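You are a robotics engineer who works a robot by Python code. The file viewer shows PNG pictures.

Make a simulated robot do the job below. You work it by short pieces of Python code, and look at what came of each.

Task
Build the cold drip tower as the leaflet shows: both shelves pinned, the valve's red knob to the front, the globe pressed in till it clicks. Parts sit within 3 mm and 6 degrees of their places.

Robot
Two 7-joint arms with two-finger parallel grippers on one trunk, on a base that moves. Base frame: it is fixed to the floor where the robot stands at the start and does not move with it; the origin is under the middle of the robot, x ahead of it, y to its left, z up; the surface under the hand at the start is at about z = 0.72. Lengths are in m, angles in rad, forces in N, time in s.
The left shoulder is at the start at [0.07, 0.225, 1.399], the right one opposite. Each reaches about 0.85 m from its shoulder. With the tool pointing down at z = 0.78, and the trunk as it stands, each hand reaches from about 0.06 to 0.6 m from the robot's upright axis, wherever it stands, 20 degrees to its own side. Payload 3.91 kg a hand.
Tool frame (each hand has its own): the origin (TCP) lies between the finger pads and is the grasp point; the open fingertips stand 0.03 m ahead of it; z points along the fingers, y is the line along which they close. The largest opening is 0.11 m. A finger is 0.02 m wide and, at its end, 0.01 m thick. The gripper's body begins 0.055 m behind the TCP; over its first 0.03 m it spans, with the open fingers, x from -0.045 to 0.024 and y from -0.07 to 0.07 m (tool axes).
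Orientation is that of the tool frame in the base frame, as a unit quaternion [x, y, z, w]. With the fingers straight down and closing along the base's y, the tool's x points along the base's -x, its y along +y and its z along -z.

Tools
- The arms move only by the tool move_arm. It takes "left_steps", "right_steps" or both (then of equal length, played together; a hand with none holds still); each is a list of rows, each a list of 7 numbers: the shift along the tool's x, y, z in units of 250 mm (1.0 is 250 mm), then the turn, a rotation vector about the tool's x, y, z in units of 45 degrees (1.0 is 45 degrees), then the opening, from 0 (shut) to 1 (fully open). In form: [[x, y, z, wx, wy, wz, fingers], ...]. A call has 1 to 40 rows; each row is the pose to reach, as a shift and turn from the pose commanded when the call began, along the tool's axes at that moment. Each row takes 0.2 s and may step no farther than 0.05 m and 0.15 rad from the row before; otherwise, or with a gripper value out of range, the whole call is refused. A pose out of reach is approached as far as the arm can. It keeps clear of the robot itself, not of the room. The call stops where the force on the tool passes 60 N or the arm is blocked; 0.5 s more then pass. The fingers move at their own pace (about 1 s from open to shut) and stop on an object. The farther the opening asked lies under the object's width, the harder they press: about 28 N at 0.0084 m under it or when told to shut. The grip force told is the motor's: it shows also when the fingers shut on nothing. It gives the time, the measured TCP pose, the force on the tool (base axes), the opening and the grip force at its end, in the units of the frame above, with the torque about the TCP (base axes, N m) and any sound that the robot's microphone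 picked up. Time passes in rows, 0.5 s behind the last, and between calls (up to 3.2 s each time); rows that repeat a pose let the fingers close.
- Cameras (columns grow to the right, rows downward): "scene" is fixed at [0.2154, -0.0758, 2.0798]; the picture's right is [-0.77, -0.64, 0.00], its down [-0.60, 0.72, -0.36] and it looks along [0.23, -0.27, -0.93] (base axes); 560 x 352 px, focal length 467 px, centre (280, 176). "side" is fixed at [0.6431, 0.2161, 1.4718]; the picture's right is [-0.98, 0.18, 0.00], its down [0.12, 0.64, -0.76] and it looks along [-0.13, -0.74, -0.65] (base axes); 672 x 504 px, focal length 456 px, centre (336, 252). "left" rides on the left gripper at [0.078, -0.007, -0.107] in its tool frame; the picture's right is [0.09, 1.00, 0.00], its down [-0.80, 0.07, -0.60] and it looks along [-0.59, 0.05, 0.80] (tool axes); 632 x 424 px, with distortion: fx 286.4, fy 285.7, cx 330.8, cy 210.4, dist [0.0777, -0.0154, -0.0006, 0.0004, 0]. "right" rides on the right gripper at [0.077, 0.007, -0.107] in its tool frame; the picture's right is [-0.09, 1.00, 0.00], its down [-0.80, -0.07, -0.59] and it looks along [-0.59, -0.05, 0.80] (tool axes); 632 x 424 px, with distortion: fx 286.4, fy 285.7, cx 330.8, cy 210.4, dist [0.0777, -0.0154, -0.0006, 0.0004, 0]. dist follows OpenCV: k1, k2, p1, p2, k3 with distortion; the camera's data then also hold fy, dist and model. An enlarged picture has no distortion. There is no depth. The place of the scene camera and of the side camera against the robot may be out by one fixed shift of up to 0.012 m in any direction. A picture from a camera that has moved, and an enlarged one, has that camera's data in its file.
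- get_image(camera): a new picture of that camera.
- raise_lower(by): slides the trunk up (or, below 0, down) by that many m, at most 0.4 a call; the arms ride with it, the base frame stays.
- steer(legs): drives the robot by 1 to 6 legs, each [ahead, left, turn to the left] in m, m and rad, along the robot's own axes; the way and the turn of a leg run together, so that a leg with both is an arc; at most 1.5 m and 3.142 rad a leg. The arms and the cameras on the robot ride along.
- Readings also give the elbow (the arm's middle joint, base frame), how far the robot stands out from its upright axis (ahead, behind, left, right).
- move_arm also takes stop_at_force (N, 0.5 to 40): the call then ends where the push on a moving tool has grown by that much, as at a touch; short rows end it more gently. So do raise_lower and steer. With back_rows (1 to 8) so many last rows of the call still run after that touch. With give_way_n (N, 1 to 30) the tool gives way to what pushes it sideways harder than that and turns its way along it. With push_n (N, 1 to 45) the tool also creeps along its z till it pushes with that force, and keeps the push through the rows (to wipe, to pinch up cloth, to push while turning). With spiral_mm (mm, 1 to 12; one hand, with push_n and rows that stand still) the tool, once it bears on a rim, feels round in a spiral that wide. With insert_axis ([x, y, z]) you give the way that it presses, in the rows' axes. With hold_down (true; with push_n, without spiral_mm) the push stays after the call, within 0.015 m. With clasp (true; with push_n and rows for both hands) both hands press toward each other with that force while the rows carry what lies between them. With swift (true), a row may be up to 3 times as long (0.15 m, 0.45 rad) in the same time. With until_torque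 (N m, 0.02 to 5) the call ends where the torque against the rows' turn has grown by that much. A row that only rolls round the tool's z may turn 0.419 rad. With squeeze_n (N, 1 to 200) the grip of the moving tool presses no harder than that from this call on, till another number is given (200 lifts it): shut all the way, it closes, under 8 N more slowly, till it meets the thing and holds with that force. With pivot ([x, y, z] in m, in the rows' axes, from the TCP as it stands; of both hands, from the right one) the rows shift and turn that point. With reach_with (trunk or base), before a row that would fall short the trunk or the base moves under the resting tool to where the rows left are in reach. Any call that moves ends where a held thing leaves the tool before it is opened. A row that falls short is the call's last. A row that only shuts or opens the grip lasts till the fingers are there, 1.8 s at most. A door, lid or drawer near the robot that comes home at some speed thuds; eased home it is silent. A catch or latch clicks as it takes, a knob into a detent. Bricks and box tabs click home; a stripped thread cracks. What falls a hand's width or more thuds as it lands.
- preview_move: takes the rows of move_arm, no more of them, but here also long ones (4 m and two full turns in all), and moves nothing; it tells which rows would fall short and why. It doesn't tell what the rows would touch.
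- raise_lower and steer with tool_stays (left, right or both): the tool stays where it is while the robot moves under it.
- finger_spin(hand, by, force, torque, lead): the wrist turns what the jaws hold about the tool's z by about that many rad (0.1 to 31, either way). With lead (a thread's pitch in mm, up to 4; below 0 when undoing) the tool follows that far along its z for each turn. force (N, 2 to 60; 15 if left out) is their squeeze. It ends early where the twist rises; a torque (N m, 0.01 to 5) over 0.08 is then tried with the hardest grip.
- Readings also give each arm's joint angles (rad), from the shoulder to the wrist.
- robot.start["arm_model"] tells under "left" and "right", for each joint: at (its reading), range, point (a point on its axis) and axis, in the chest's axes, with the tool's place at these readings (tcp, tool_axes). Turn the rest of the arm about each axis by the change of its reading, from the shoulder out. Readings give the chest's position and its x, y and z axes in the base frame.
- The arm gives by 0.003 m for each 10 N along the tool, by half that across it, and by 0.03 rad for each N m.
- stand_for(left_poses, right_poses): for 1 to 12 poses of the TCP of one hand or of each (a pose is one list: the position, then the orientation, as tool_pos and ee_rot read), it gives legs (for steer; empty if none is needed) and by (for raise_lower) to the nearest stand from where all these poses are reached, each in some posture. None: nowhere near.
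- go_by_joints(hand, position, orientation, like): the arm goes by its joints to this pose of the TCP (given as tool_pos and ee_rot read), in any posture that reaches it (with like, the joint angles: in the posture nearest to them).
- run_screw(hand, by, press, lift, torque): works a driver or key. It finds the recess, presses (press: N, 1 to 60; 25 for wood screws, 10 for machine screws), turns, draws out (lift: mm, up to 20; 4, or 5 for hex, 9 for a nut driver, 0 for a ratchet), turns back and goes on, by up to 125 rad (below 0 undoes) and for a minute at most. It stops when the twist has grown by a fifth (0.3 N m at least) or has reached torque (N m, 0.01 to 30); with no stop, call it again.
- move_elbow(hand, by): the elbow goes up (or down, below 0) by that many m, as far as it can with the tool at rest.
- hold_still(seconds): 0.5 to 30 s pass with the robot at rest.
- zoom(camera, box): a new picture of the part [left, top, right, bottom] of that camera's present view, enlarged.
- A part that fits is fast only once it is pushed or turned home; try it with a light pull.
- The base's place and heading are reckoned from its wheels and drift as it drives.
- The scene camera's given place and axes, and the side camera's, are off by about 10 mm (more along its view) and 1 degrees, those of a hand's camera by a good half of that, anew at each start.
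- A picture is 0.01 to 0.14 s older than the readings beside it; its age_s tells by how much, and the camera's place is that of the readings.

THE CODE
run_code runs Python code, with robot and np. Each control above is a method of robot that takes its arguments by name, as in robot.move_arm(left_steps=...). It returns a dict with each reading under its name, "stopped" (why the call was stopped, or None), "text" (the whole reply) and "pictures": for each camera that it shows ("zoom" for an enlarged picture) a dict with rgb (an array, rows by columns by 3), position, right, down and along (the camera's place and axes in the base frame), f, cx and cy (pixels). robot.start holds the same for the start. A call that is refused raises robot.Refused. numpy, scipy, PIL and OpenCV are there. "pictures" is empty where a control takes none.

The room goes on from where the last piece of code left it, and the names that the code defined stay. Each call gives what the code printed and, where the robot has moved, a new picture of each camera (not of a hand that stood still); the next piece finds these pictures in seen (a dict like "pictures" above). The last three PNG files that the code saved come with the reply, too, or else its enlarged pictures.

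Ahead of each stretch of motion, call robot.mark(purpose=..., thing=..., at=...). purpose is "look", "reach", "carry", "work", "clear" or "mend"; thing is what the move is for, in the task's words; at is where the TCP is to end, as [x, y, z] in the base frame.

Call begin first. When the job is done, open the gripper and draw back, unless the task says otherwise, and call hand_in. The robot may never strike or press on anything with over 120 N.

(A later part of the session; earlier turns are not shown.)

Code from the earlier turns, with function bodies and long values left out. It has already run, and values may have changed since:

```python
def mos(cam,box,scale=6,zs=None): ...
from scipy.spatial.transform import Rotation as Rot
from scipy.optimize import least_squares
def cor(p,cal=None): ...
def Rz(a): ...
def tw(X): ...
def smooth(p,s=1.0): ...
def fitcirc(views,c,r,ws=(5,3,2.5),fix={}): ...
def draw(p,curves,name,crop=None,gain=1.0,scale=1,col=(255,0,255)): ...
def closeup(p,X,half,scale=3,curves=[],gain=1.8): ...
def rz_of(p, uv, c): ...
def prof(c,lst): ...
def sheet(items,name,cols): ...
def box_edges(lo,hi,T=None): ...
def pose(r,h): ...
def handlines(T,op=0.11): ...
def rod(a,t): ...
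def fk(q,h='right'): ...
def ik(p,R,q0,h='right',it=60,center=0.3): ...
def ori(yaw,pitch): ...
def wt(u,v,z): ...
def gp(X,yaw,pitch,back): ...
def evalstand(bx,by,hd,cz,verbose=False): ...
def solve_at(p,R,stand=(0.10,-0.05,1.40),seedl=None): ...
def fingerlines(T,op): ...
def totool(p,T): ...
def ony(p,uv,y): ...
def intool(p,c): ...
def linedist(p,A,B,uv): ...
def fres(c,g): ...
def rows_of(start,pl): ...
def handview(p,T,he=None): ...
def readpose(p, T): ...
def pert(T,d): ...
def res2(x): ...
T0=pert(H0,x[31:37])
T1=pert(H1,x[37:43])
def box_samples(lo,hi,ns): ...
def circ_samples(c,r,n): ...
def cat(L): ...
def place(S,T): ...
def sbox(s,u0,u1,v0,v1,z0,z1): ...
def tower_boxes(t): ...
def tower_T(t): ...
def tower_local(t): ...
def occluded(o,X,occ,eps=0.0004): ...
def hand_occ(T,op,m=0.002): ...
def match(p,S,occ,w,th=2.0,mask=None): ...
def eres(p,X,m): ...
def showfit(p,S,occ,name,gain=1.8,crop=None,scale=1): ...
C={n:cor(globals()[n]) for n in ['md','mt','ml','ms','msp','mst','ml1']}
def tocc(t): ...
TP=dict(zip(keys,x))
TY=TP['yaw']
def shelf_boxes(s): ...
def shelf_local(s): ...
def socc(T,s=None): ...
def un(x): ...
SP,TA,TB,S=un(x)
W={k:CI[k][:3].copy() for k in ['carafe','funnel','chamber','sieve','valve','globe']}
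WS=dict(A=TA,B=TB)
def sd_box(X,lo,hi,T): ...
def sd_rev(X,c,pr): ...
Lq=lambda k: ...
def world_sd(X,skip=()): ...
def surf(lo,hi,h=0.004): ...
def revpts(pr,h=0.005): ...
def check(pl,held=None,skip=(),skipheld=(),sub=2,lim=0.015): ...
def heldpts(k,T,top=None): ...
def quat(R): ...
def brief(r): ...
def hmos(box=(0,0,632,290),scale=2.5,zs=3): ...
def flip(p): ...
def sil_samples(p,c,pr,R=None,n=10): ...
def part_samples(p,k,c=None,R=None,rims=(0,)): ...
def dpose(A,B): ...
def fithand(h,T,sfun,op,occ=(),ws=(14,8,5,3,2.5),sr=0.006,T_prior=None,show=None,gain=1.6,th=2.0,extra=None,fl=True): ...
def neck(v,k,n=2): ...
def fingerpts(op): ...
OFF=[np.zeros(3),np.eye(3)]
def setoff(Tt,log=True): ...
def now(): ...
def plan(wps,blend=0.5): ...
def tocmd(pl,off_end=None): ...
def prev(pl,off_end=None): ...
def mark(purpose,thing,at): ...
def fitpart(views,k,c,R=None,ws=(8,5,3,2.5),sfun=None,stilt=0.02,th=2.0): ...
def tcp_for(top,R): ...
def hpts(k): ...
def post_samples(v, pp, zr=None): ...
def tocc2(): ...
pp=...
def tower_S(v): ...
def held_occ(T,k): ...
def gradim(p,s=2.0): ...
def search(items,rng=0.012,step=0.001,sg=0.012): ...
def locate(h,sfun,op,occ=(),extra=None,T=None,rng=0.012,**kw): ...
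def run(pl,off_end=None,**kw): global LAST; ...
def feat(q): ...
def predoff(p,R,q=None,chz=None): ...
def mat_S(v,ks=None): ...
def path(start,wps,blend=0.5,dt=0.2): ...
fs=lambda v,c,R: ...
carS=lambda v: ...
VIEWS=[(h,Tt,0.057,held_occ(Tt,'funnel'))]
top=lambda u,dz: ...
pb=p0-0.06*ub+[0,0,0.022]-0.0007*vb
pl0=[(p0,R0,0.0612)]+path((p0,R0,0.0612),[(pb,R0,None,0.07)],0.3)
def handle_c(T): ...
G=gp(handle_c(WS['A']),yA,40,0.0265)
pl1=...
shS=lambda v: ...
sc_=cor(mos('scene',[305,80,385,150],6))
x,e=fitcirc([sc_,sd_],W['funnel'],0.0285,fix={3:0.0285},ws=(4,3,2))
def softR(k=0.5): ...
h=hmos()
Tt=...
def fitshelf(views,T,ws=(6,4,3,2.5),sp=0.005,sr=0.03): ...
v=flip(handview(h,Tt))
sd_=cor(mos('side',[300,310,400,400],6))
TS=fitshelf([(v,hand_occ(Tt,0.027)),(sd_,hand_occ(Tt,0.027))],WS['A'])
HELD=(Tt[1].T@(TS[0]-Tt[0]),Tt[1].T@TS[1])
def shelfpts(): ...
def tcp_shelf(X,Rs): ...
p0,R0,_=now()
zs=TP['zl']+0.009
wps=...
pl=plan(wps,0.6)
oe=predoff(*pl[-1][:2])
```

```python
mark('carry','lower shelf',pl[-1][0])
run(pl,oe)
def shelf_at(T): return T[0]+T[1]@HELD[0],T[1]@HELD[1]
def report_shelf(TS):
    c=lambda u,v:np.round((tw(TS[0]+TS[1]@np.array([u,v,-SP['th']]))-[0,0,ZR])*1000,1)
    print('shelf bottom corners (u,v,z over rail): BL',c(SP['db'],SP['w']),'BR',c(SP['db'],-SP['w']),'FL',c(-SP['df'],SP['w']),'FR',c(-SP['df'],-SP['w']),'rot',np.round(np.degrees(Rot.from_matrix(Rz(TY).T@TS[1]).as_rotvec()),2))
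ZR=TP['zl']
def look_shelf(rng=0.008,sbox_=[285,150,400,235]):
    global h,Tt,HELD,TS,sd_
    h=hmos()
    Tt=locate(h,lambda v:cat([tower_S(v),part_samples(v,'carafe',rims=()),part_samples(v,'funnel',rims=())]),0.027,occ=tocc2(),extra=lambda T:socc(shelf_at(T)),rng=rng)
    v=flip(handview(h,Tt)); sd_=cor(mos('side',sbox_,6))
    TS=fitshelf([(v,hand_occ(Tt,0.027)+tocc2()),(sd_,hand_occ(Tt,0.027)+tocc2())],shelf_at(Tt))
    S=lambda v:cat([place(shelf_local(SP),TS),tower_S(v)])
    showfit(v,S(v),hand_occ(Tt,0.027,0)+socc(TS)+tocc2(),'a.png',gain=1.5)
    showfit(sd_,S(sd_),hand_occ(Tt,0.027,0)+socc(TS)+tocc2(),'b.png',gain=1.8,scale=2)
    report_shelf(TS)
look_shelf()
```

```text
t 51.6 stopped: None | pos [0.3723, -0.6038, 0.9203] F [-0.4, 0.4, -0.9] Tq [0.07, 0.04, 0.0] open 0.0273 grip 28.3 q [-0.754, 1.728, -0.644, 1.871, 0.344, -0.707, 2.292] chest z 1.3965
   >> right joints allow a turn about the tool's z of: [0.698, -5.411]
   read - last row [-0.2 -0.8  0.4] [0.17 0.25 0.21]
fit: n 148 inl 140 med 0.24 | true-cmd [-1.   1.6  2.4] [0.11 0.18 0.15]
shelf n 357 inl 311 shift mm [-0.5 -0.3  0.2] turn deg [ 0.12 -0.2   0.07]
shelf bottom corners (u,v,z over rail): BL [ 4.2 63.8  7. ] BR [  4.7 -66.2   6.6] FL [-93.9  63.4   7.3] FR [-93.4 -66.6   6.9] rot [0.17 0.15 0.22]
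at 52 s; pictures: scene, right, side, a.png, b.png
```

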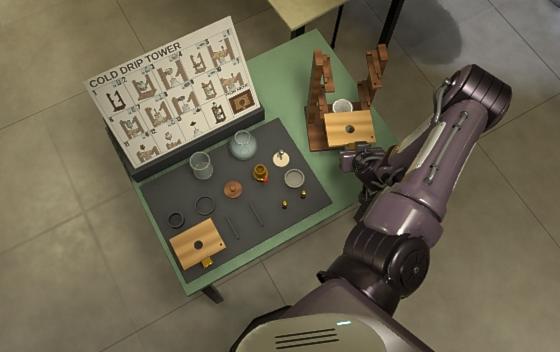

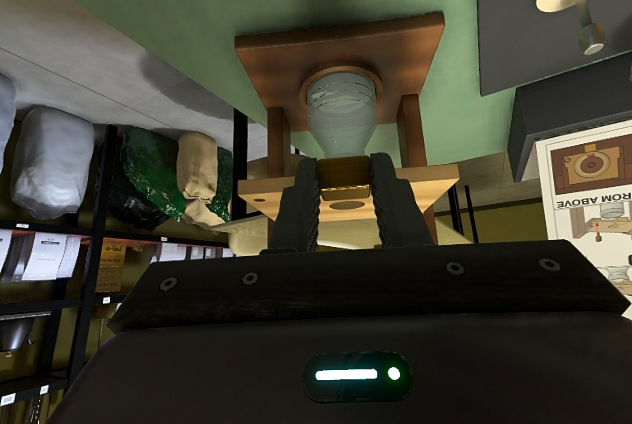

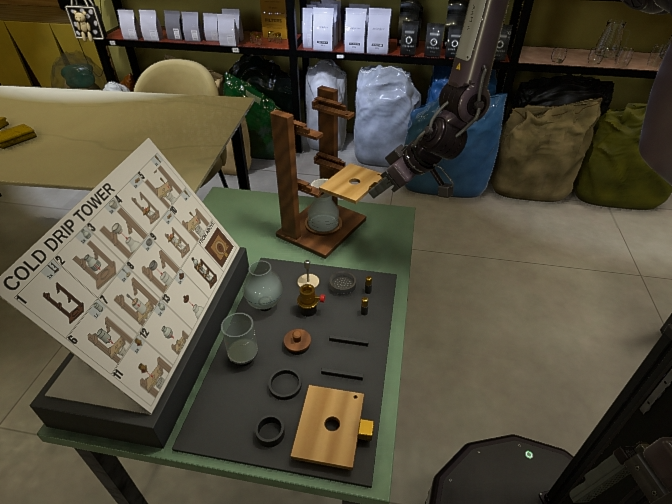

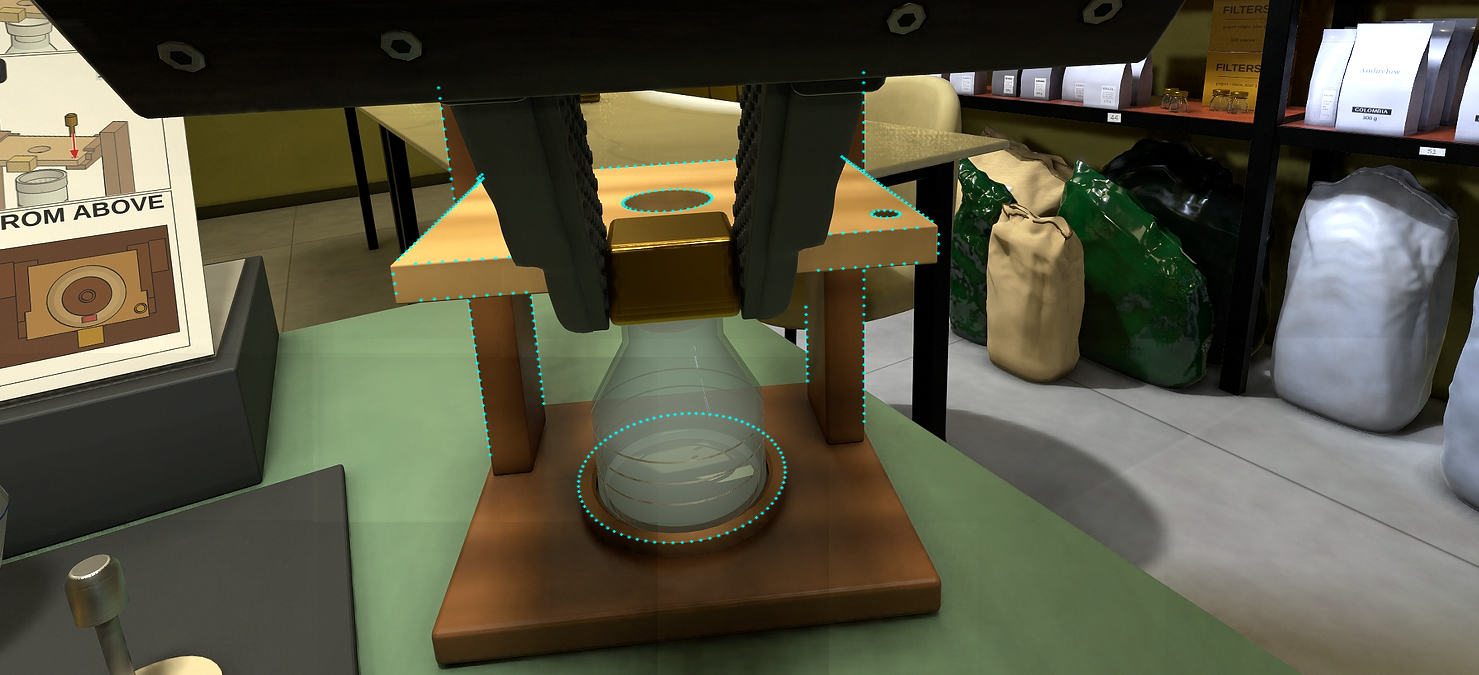

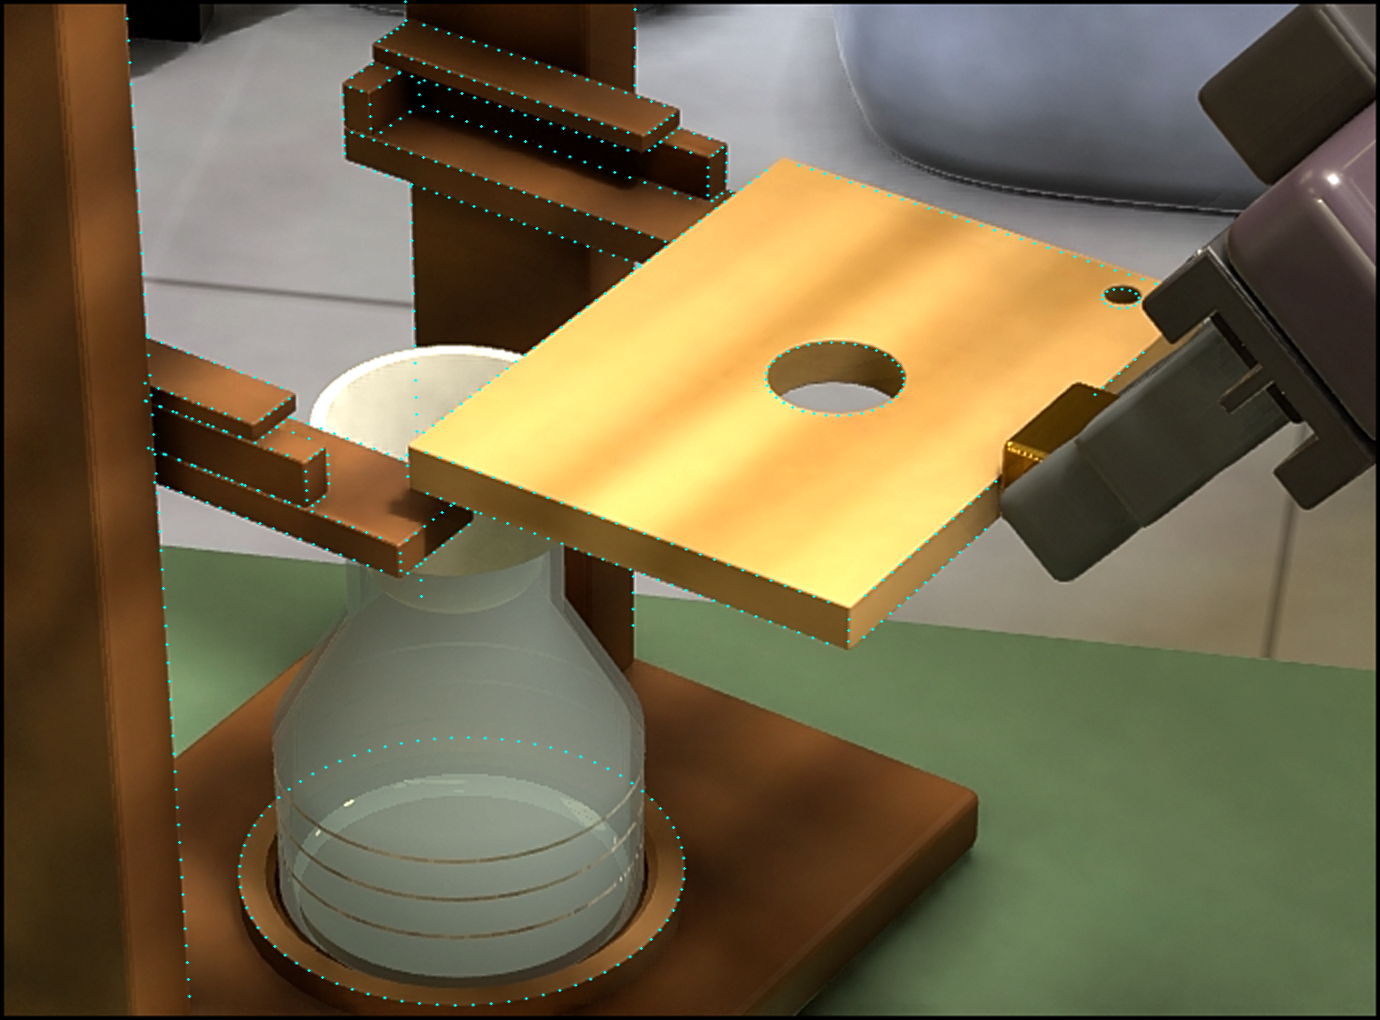

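```python
keys=['zl','zu','tr','vi','vo','ug','vg','hg','ul','vl','hl','uh','vh','rh','uc','us']
x=np.r_[[TP[k] for k in keys],np.zeros(6*len(VIEWS))]; xi=x.copy(); nk=len(keys)
for v_ in VIEWS: smooth(v_[0])
hocc=dict(mt=[],mst=hand_occ(T0,0.11,0.02),mr2=hand_occ(T0,0.11),n2=hand_occ(T1,0.11))
def views_of(x): return [(C[n],hocc[n]) for n in hocc]+[(handview(v_[0],pert(v_[1],x[nk+6*i:nk+6*i+6])),hand_occ(v_[1],v_[2])+v_[3]) for i,v_ in enumerate(VIEWS)]
def tpx(x): t=dict(TP); t.update(zip(keys,x[:nk])); return t
for w in (4,3,2.5):
    t=tpx(x); S=place(tower_local(t),tower_T(t)); M=[match(v,S,tocc(t)+o,w) for v,o in views_of(x)]
    def f(x):
        t=tpx(x); X=place(tower_local(t),tower_T(t))[0]
        return np.concatenate([eres(v,X,m) for (v,o),m in zip(views_of(x),M)]+[(x-xi)/0.001])
    s=least_squares(f,x,loss='cauchy',f_scale=0.7,x_scale=0.001); x=s.x
print({k:(round(TP[k],4),round(float(v),4)) for k,v in zip(keys,x)},x[nk:])
t=tpx(x); v=flip(views_of(x)[4][0]); S=place(tower_local(t),tower_T(t))
a=showfit(v,S,tocc(t),None,gain=1.5,crop=(170,90,440,380),scale=3); b=showfit(v,S,tocc(t),None,gain=1.8,crop=(890,60,1160,350),scale=3); sheet([a,b],'a.png',2)
sc_=cor(mos('scene',[305,80,395,160],6))
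TS2=fitshelf([(flip(handview(h,Tt)),hand_occ(Tt,0.027)+tocc2()),(sd_,hand_occ(Tt,0.027)+tocc2()),(sc_,hand_occ(Tt,0.027)+tocc2())],TS); report_shelf(TS2)
showfit(sc_,cat([place(shelf_local(SP),TS2),tower_S(sc_)]),socc(TS2)+tocc2(),'b.png',gain=1.3,scale=2.4);
```

```text
{'zl': (np.float64(0.8883), 0.8883), 'zu': (np.float64(1.0313), 1.0313), 'tr': (np.float64(0.0074), 0.0074), 'vi': (np.float64(0.0481), 0.0481), 'vo': (np.float64(0.0725), 0.0724), 'ug': (np.float64(0.0218), 0.0218), 'vg': (np.float64(0.0655), 0.0656), 'hg': (np.float64(0.0106), 0.0106), 'ul': (np.float64(0.0336), 0.0336), 'vl': (np.float64(0.0591), 0.0591), 'hl': (np.float64(0.0147), 0.0146), 'uh': (np.float64(0.0096), 0.0097), 'vh': (np.float64(0.056), 0.0559), 'rh': (np.float64(0.0036), 0.0036), 'uc': (np.float64(0.0403), 0.0403), 'us': (np.float64(0.0949), 0.0949)} [ 0.0001  0.     -0.      0.0005  0.0005 -0.     -0.0001  0.0001  0.      0.0007  0.0005  0.0007]
shelf n 551 inl 509 shift mm [-0.   0.1  0. ] turn deg [ 0.    0.03 -0.07]
shelf bottom corners (u,v,z over rail): BL [ 4.2 63.7  7. ] BR [  4.5 -66.2   6.6] FL [-94.   63.5   7.3] FR [-93.6 -66.4   6.9] rot [0.15 0.18 0.15]
at 52 s; pictures: a.png, b.png
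```

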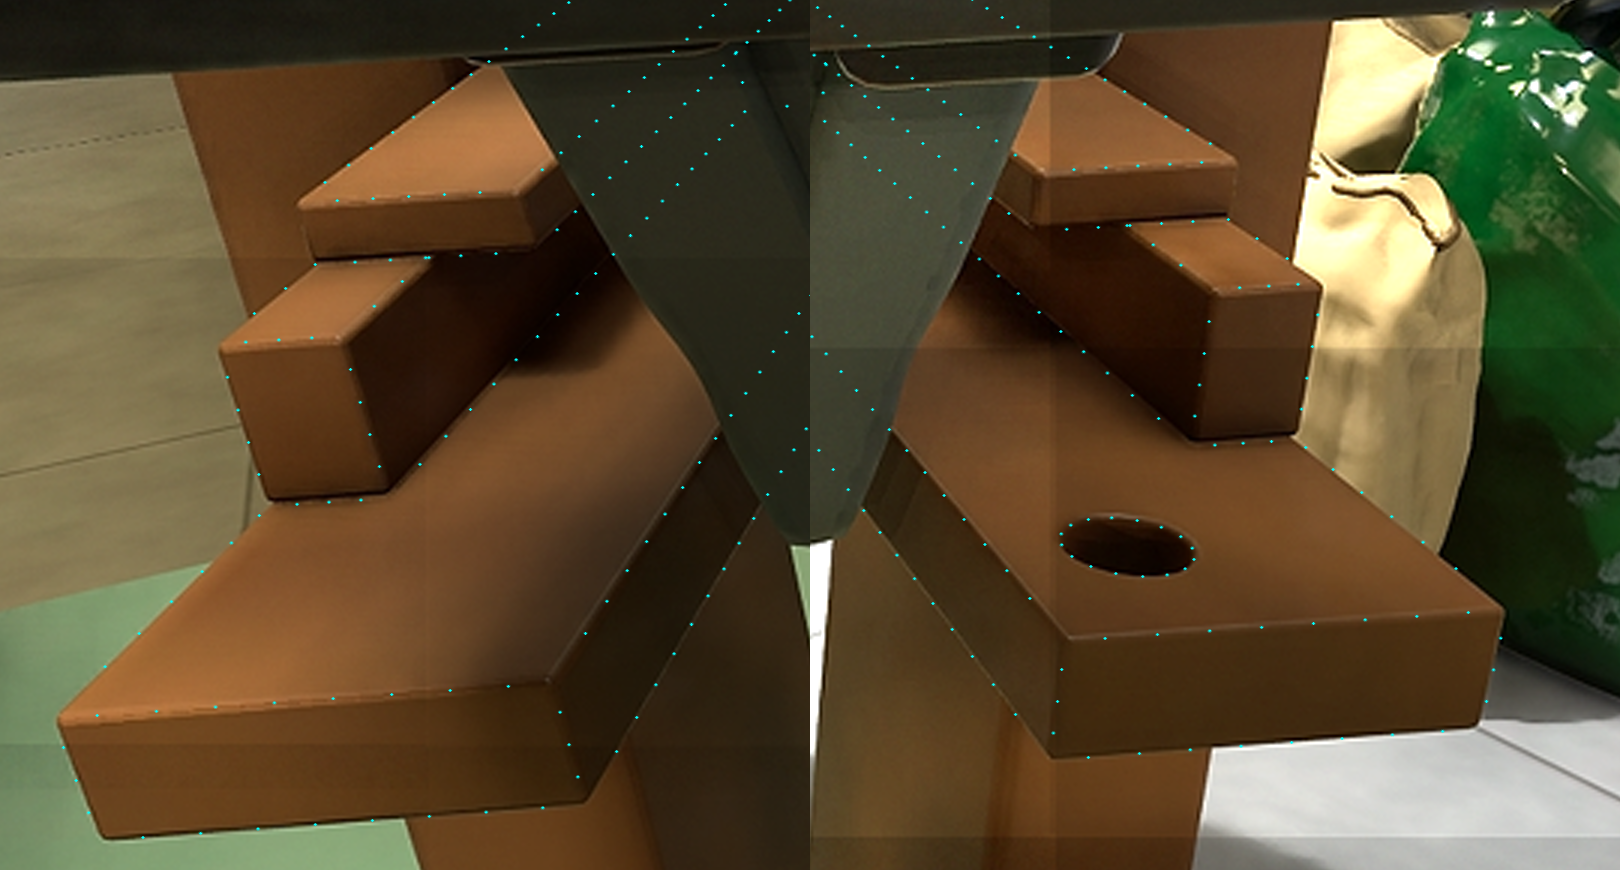

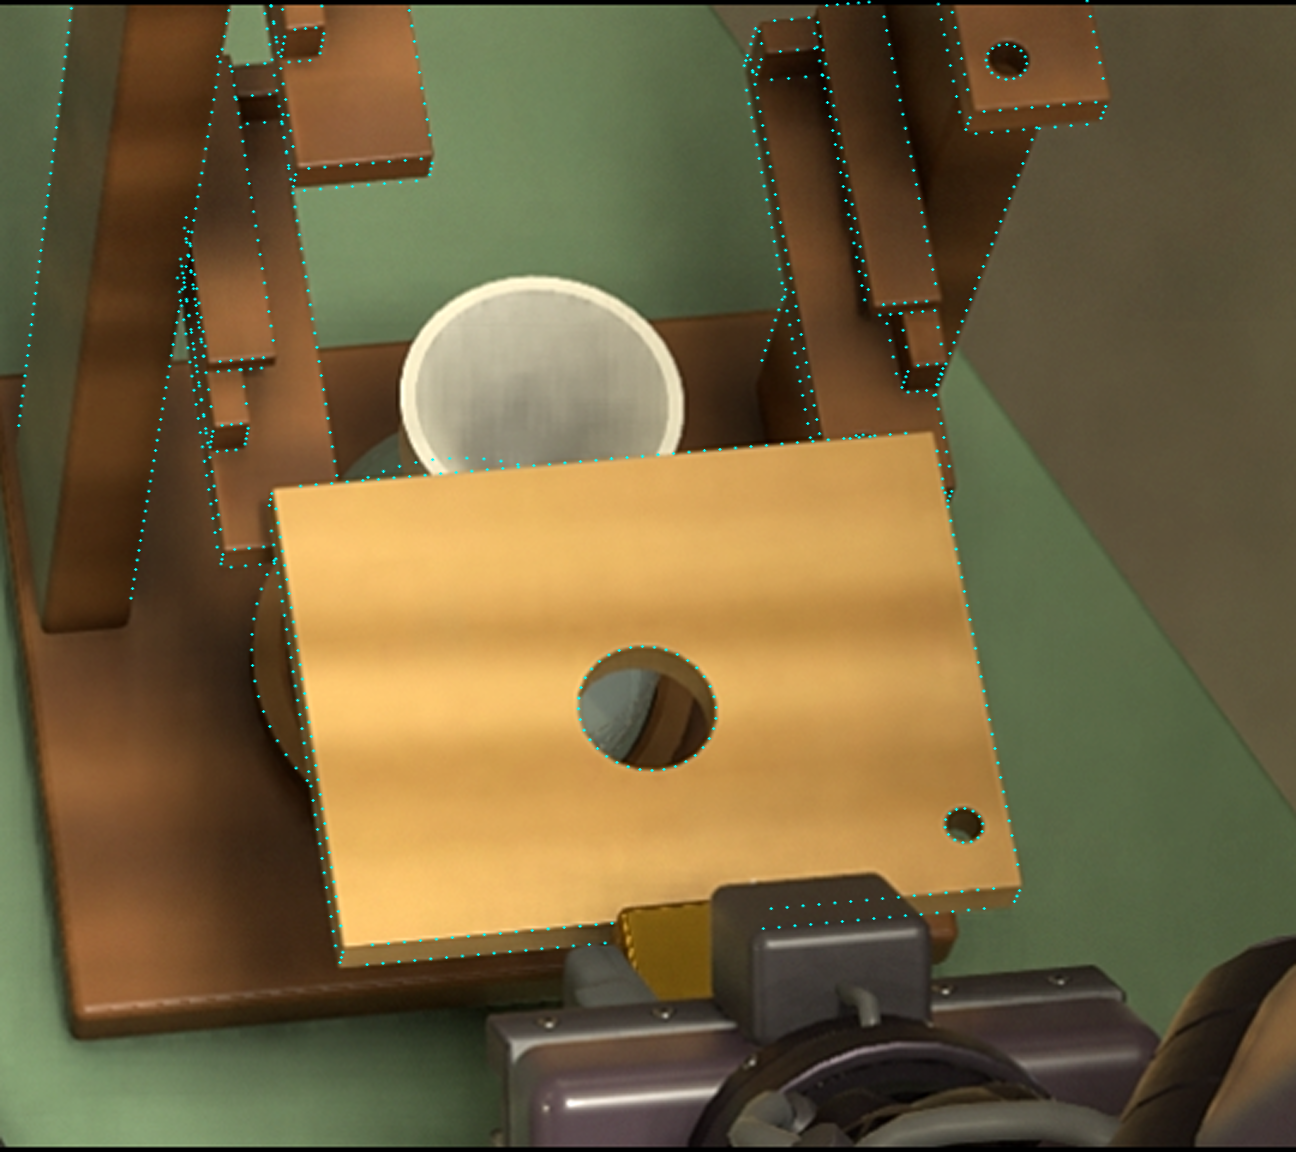

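```python
TP=tpx(x); setoff(Tt); HELD=(Tt[1].T@(TS2[0]-Tt[0]),Tt[1].T@TS2[1])
def sh(ub_,v,dz): return tcp_shelf(wt(ub_-SP['db'],v,ZR+SP['th']+dz),Rz(TY))
pl=plan([(*sh(0.011,0,0.0015),None,0.02),(*sh(0.0175,0,0.0004),None,0.015)],0.3)
run(pl,stop_at_force=5)
def look_shelf(rng=0.003,sbox_=[285,150,400,235],cbox=[305,80,395,160],quiet=False):
    global h,Tt,TS,sd_,sc_
    h=hmos()
    Tt=locate(h,lambda v:cat([tower_S(v),part_samples(v,'carafe',rims=()),part_samples(v,'funnel',rims=())]),0.027,occ=tocc2()+[b for k in WS for b in socc(WS[k])],extra=lambda T:socc(shelf_at(T)),rng=rng)
    v=flip(handview(h,Tt)); sd_=cor(mos('side',sbox_,6)); sc_=cor(mos('scene',cbox,6)); o=hand_occ(Tt,0.027)+tocc2()
    TS=fitshelf([(v,o),(sd_,o),(sc_,o)],shelf_at(Tt))
    S=lambda v:cat([place(shelf_local(SP),TS),tower_S(v)])
    showfit(sc_,S(sc_),hand_occ(Tt,0.027,0)+socc(TS)+tocc2(),'a.png',gain=1.3,scale=2.2)
    showfit(sd_,S(sd_),hand_occ(Tt,0.027,0)+socc(TS)+tocc2(),'b.png',gain=1.8,scale=2)
    report_shelf(TS)
look_shelf()
```

```text
t 53.2 stopped: None | pos [0.3827, -0.6103, 0.9134] F [-1.0, -0.5, -1.0] Tq [0.05, 0.03, 0.02] open 0.0273 grip 28.2 q [-0.733, 1.665, -0.599, 1.822, 0.29, -0.695, 2.26] chest z 1.3965
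   >> right joints allow a turn about the tool's z of: [0.698, -5.411]
   read - last row [-0.1  0.8  0.3] [-0.11  0.01 -0.3 ]
fit: n 155 inl 149 med 0.24 | true-cmd [-0.   1.9  2.7] [ 0.01  0.14 -0.1 ]
shelf n 545 inl 534 shift mm [-0.3  0.7  0. ] turn deg [-0.13  0.14 -0.18]
shelf bottom corners (u,v,z over rail): BL [17.9 65.4  0.7] BR [ 16.9 -64.5   1.2] FL [-80.3  66.1   0.5] FR [-81.3 -63.8   1. ] rot [-0.23 -0.1  -0.43]
at 53 s; pictures: scene, right, side, a.png, b.png
```

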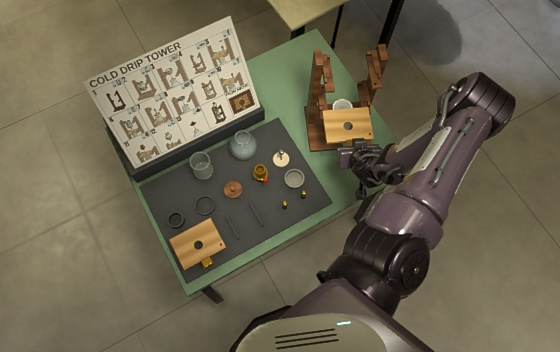

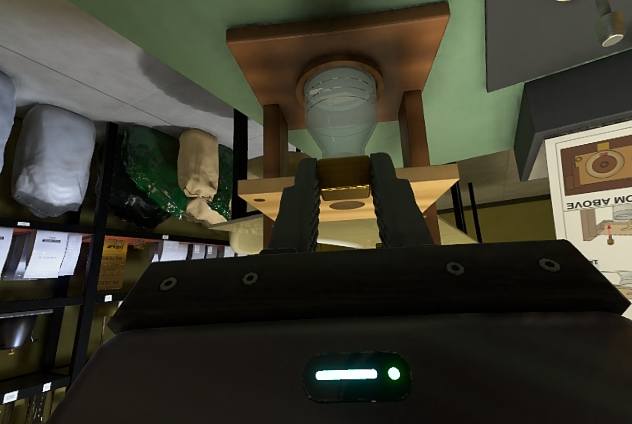

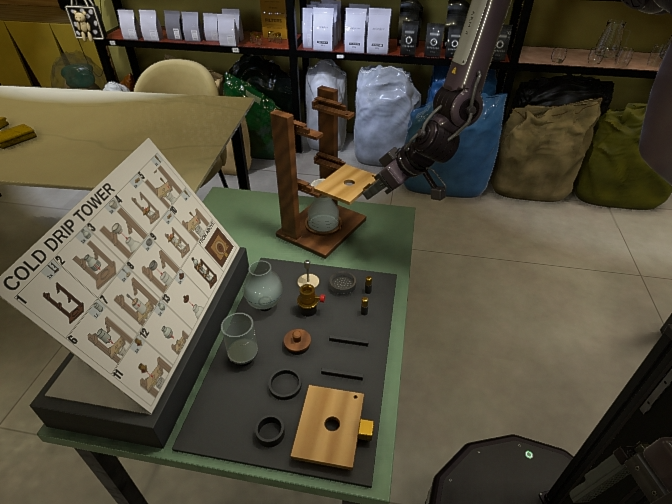

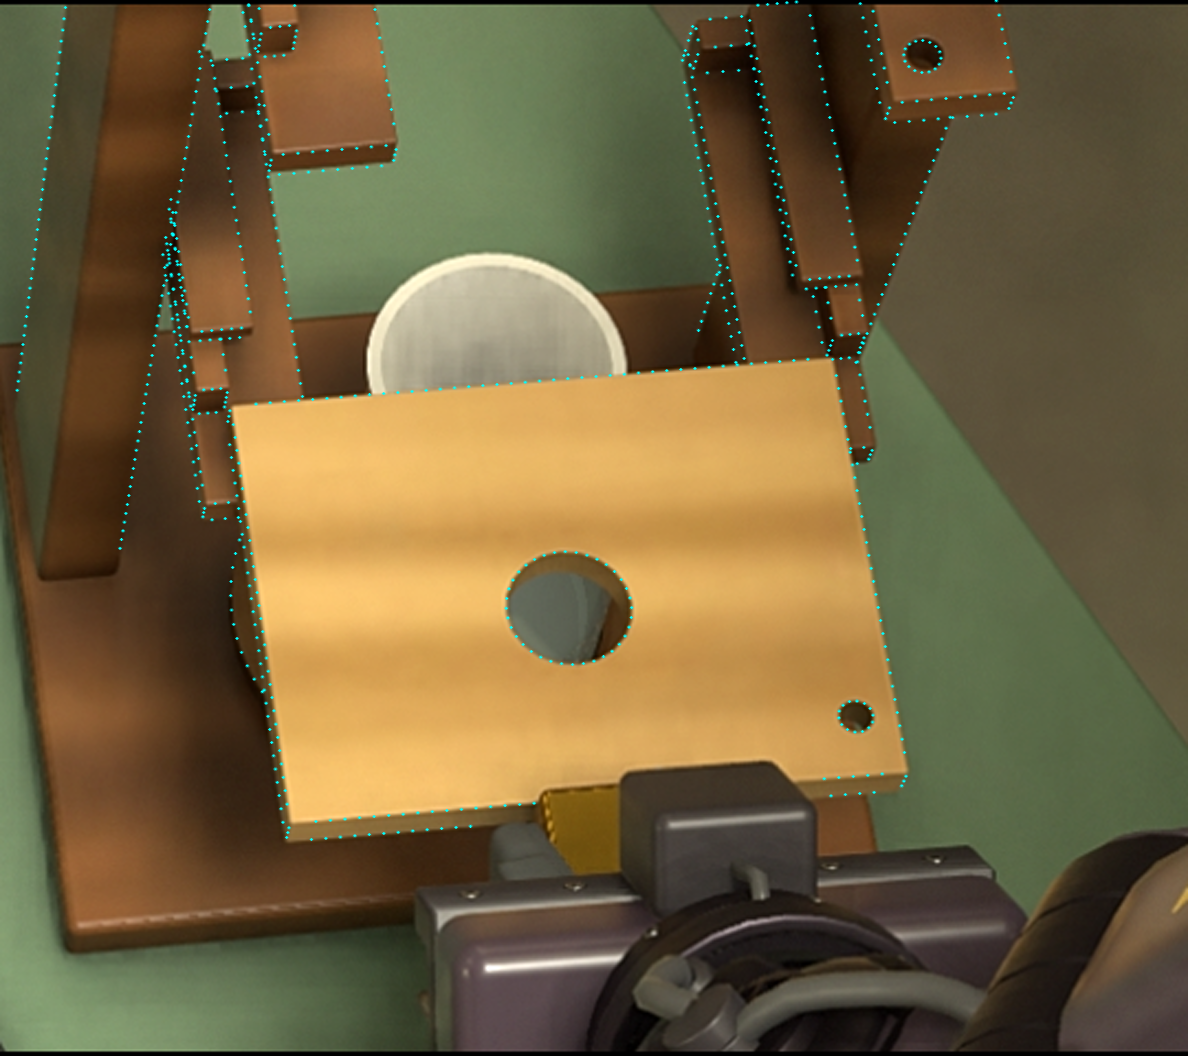

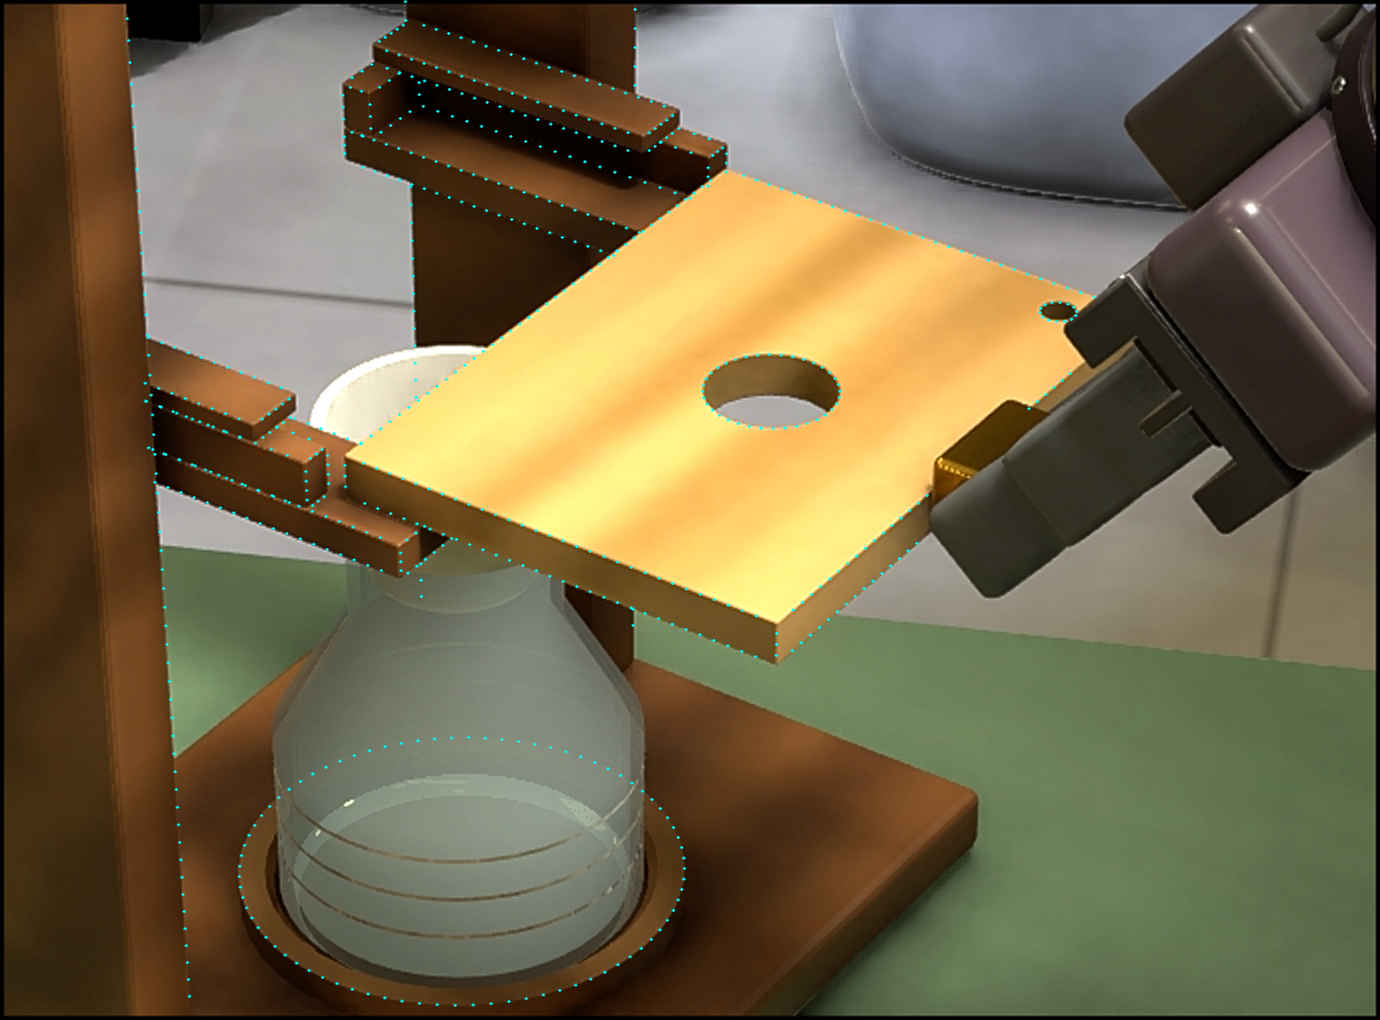

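```python
def hand_from_shelf(TS):
    R=TS[1]@HELD[1].T; return TS[0]-R@HELD[0],R
setoff(hand_from_shelf(TS))
pl=plan([(*sh(0.021,0,0.0005),None,0.012),(*sh(0.036,0,0.0002),None,0.02),(*sh(0.097,0,0.0003),None,0.025)],0.3)
mark('work','lower shelf',pl[-1][0])
run(pl,stop_at_force=4)
look_shelf()
```

```text
t 54.7 stopped: stopped in row 5 (right hand): the force on the tool changed by as much as was asked; the commanded pose now lies on the row's line, as far along as the tool got | pos [0.3872, -0.6138, 0.9124] F [0.2, -0.2, -1.1] Tq [0.1, 0.07, 0.04] open 0.0273 grip 28.1 q [-0.726, 1.667, -0.597, 1.808, 0.279, -0.674, 2.26] chest z 1.3965
   >> right joints allow a turn about the tool's z of: [0.698, -5.411]
   >> stopped in row 5 (right hand): the force on the tool changed by as much as was asked; the commanded pose now lies on the row's line, as far along as the tool got
   read - last row [-50.8  54.7  -0.3] [-0.18  0.35 -0.21]
fit: n 166 inl 160 med 0.25 | true-cmd [0.7 2.9 2.4] [-0.12  0.34 -0.13]
shelf n 551 inl 534 shift mm [-0.4  0.4  0.2] turn deg [-0.11 -0.14 -0.12]
shelf bottom corners (u,v,z over rail): BL [21.8 66.   0.5] BR [ 21.9 -64.    0.5] FL [-76.3  65.9   0.2] FR [-76.3 -64.    0.3] rot [-0.02 -0.13  0.02]
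at 55 s; pictures: scene, right, side, a.png, b.png
```

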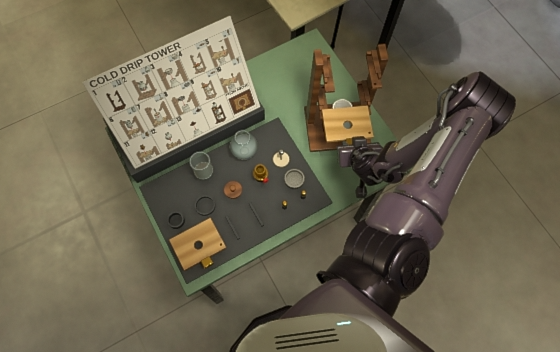

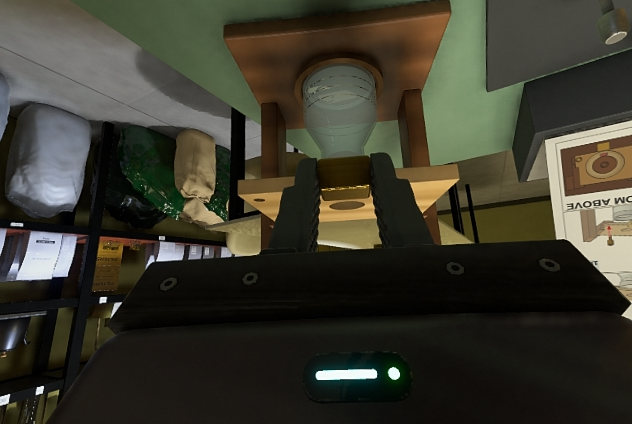

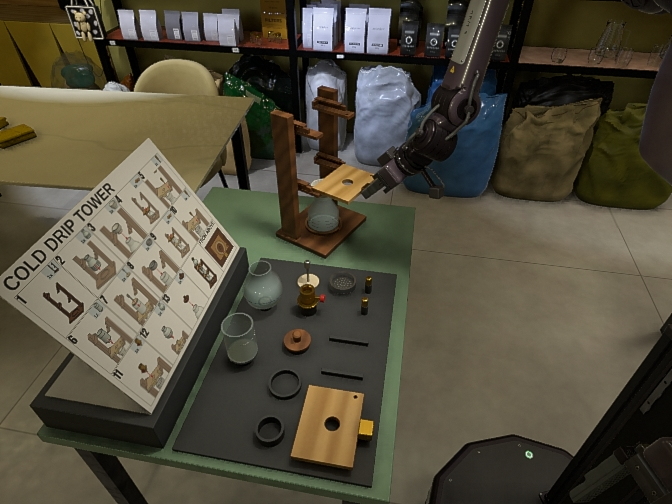

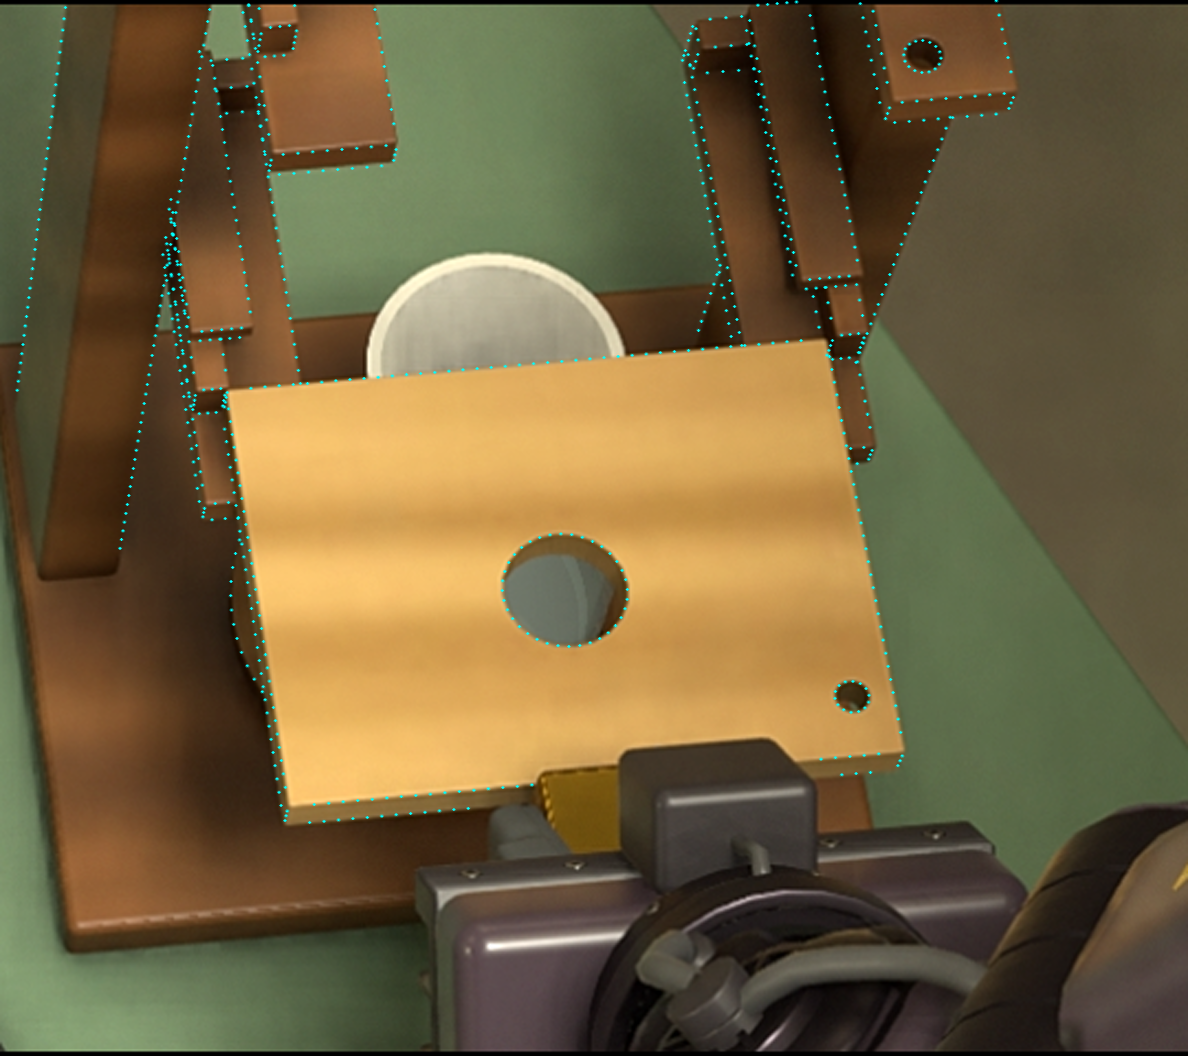

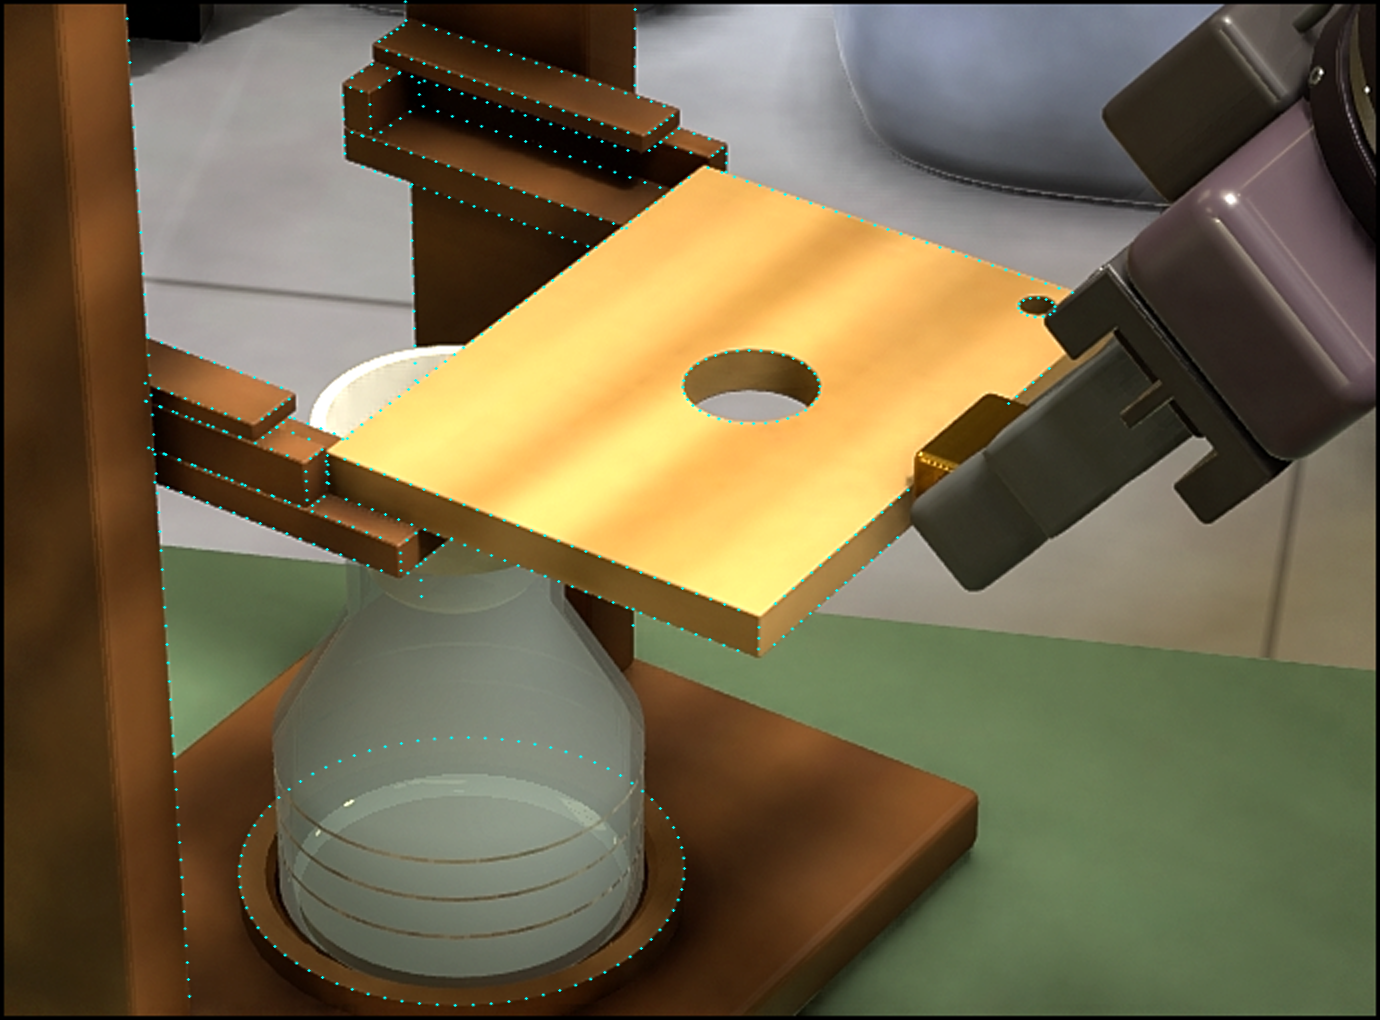

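```python
setoff(hand_from_shelf(TS),log=False)
pl=plan([(*sh(0.0212,-0.0002,0.0004),None,0.003),(*sh(0.025,-0.0002,0.0003),None,0.008),(*sh(0.036,0,0.0002),None,0.02),(*sh(0.097,0,0.0003),None,0.025)],0.3)
run(pl,stop_at_force=4)
look_shelf()
```

```text
t 57.2 stopped: stopped in row 10 (right hand): the force on the tool changed by as much as was asked; the commanded pose now lies on the row's line, as far along as the tool got | pos [0.3917, -0.6248, 0.9125] F [-0.4, 0.4, -1.5] Tq [0.04, 0.08, 0.1] open 0.0273 grip 27.3 q [-0.714, 1.667, -0.595, 1.777, 0.262, -0.637, 2.274] chest z 1.3965
   >> right joints allow a turn about the tool's z of: [0.698, -5.411]
   >> stopped in row 10 (right hand): the force on the tool changed by as much as was asked; the commanded pose now lies on the row's line, as far along as the tool got
   read - last row [-45.9  44.4  -0.5] [ 0.11 -0.08  0.17]
fit: n 185 inl 170 med 0.27 | true-cmd [0.2 1.7 2.7] [ 0.12 -0.06  0.04]
shelf n 547 inl 528 shift mm [-0.5  0.2  0.4] turn deg [-0.25 -0.28 -0.18]
shelf bottom corners (u,v,z over rail): BL [33.6 64.1  1.7] BR [ 33.9 -65.8   0.6] FL [-64.5  63.9   1.1] FR [-64.3 -66.    0.1] rot [ 0.45 -0.31  0.11]
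at 57 s; pictures: scene, right, side, a.png, b.png
```

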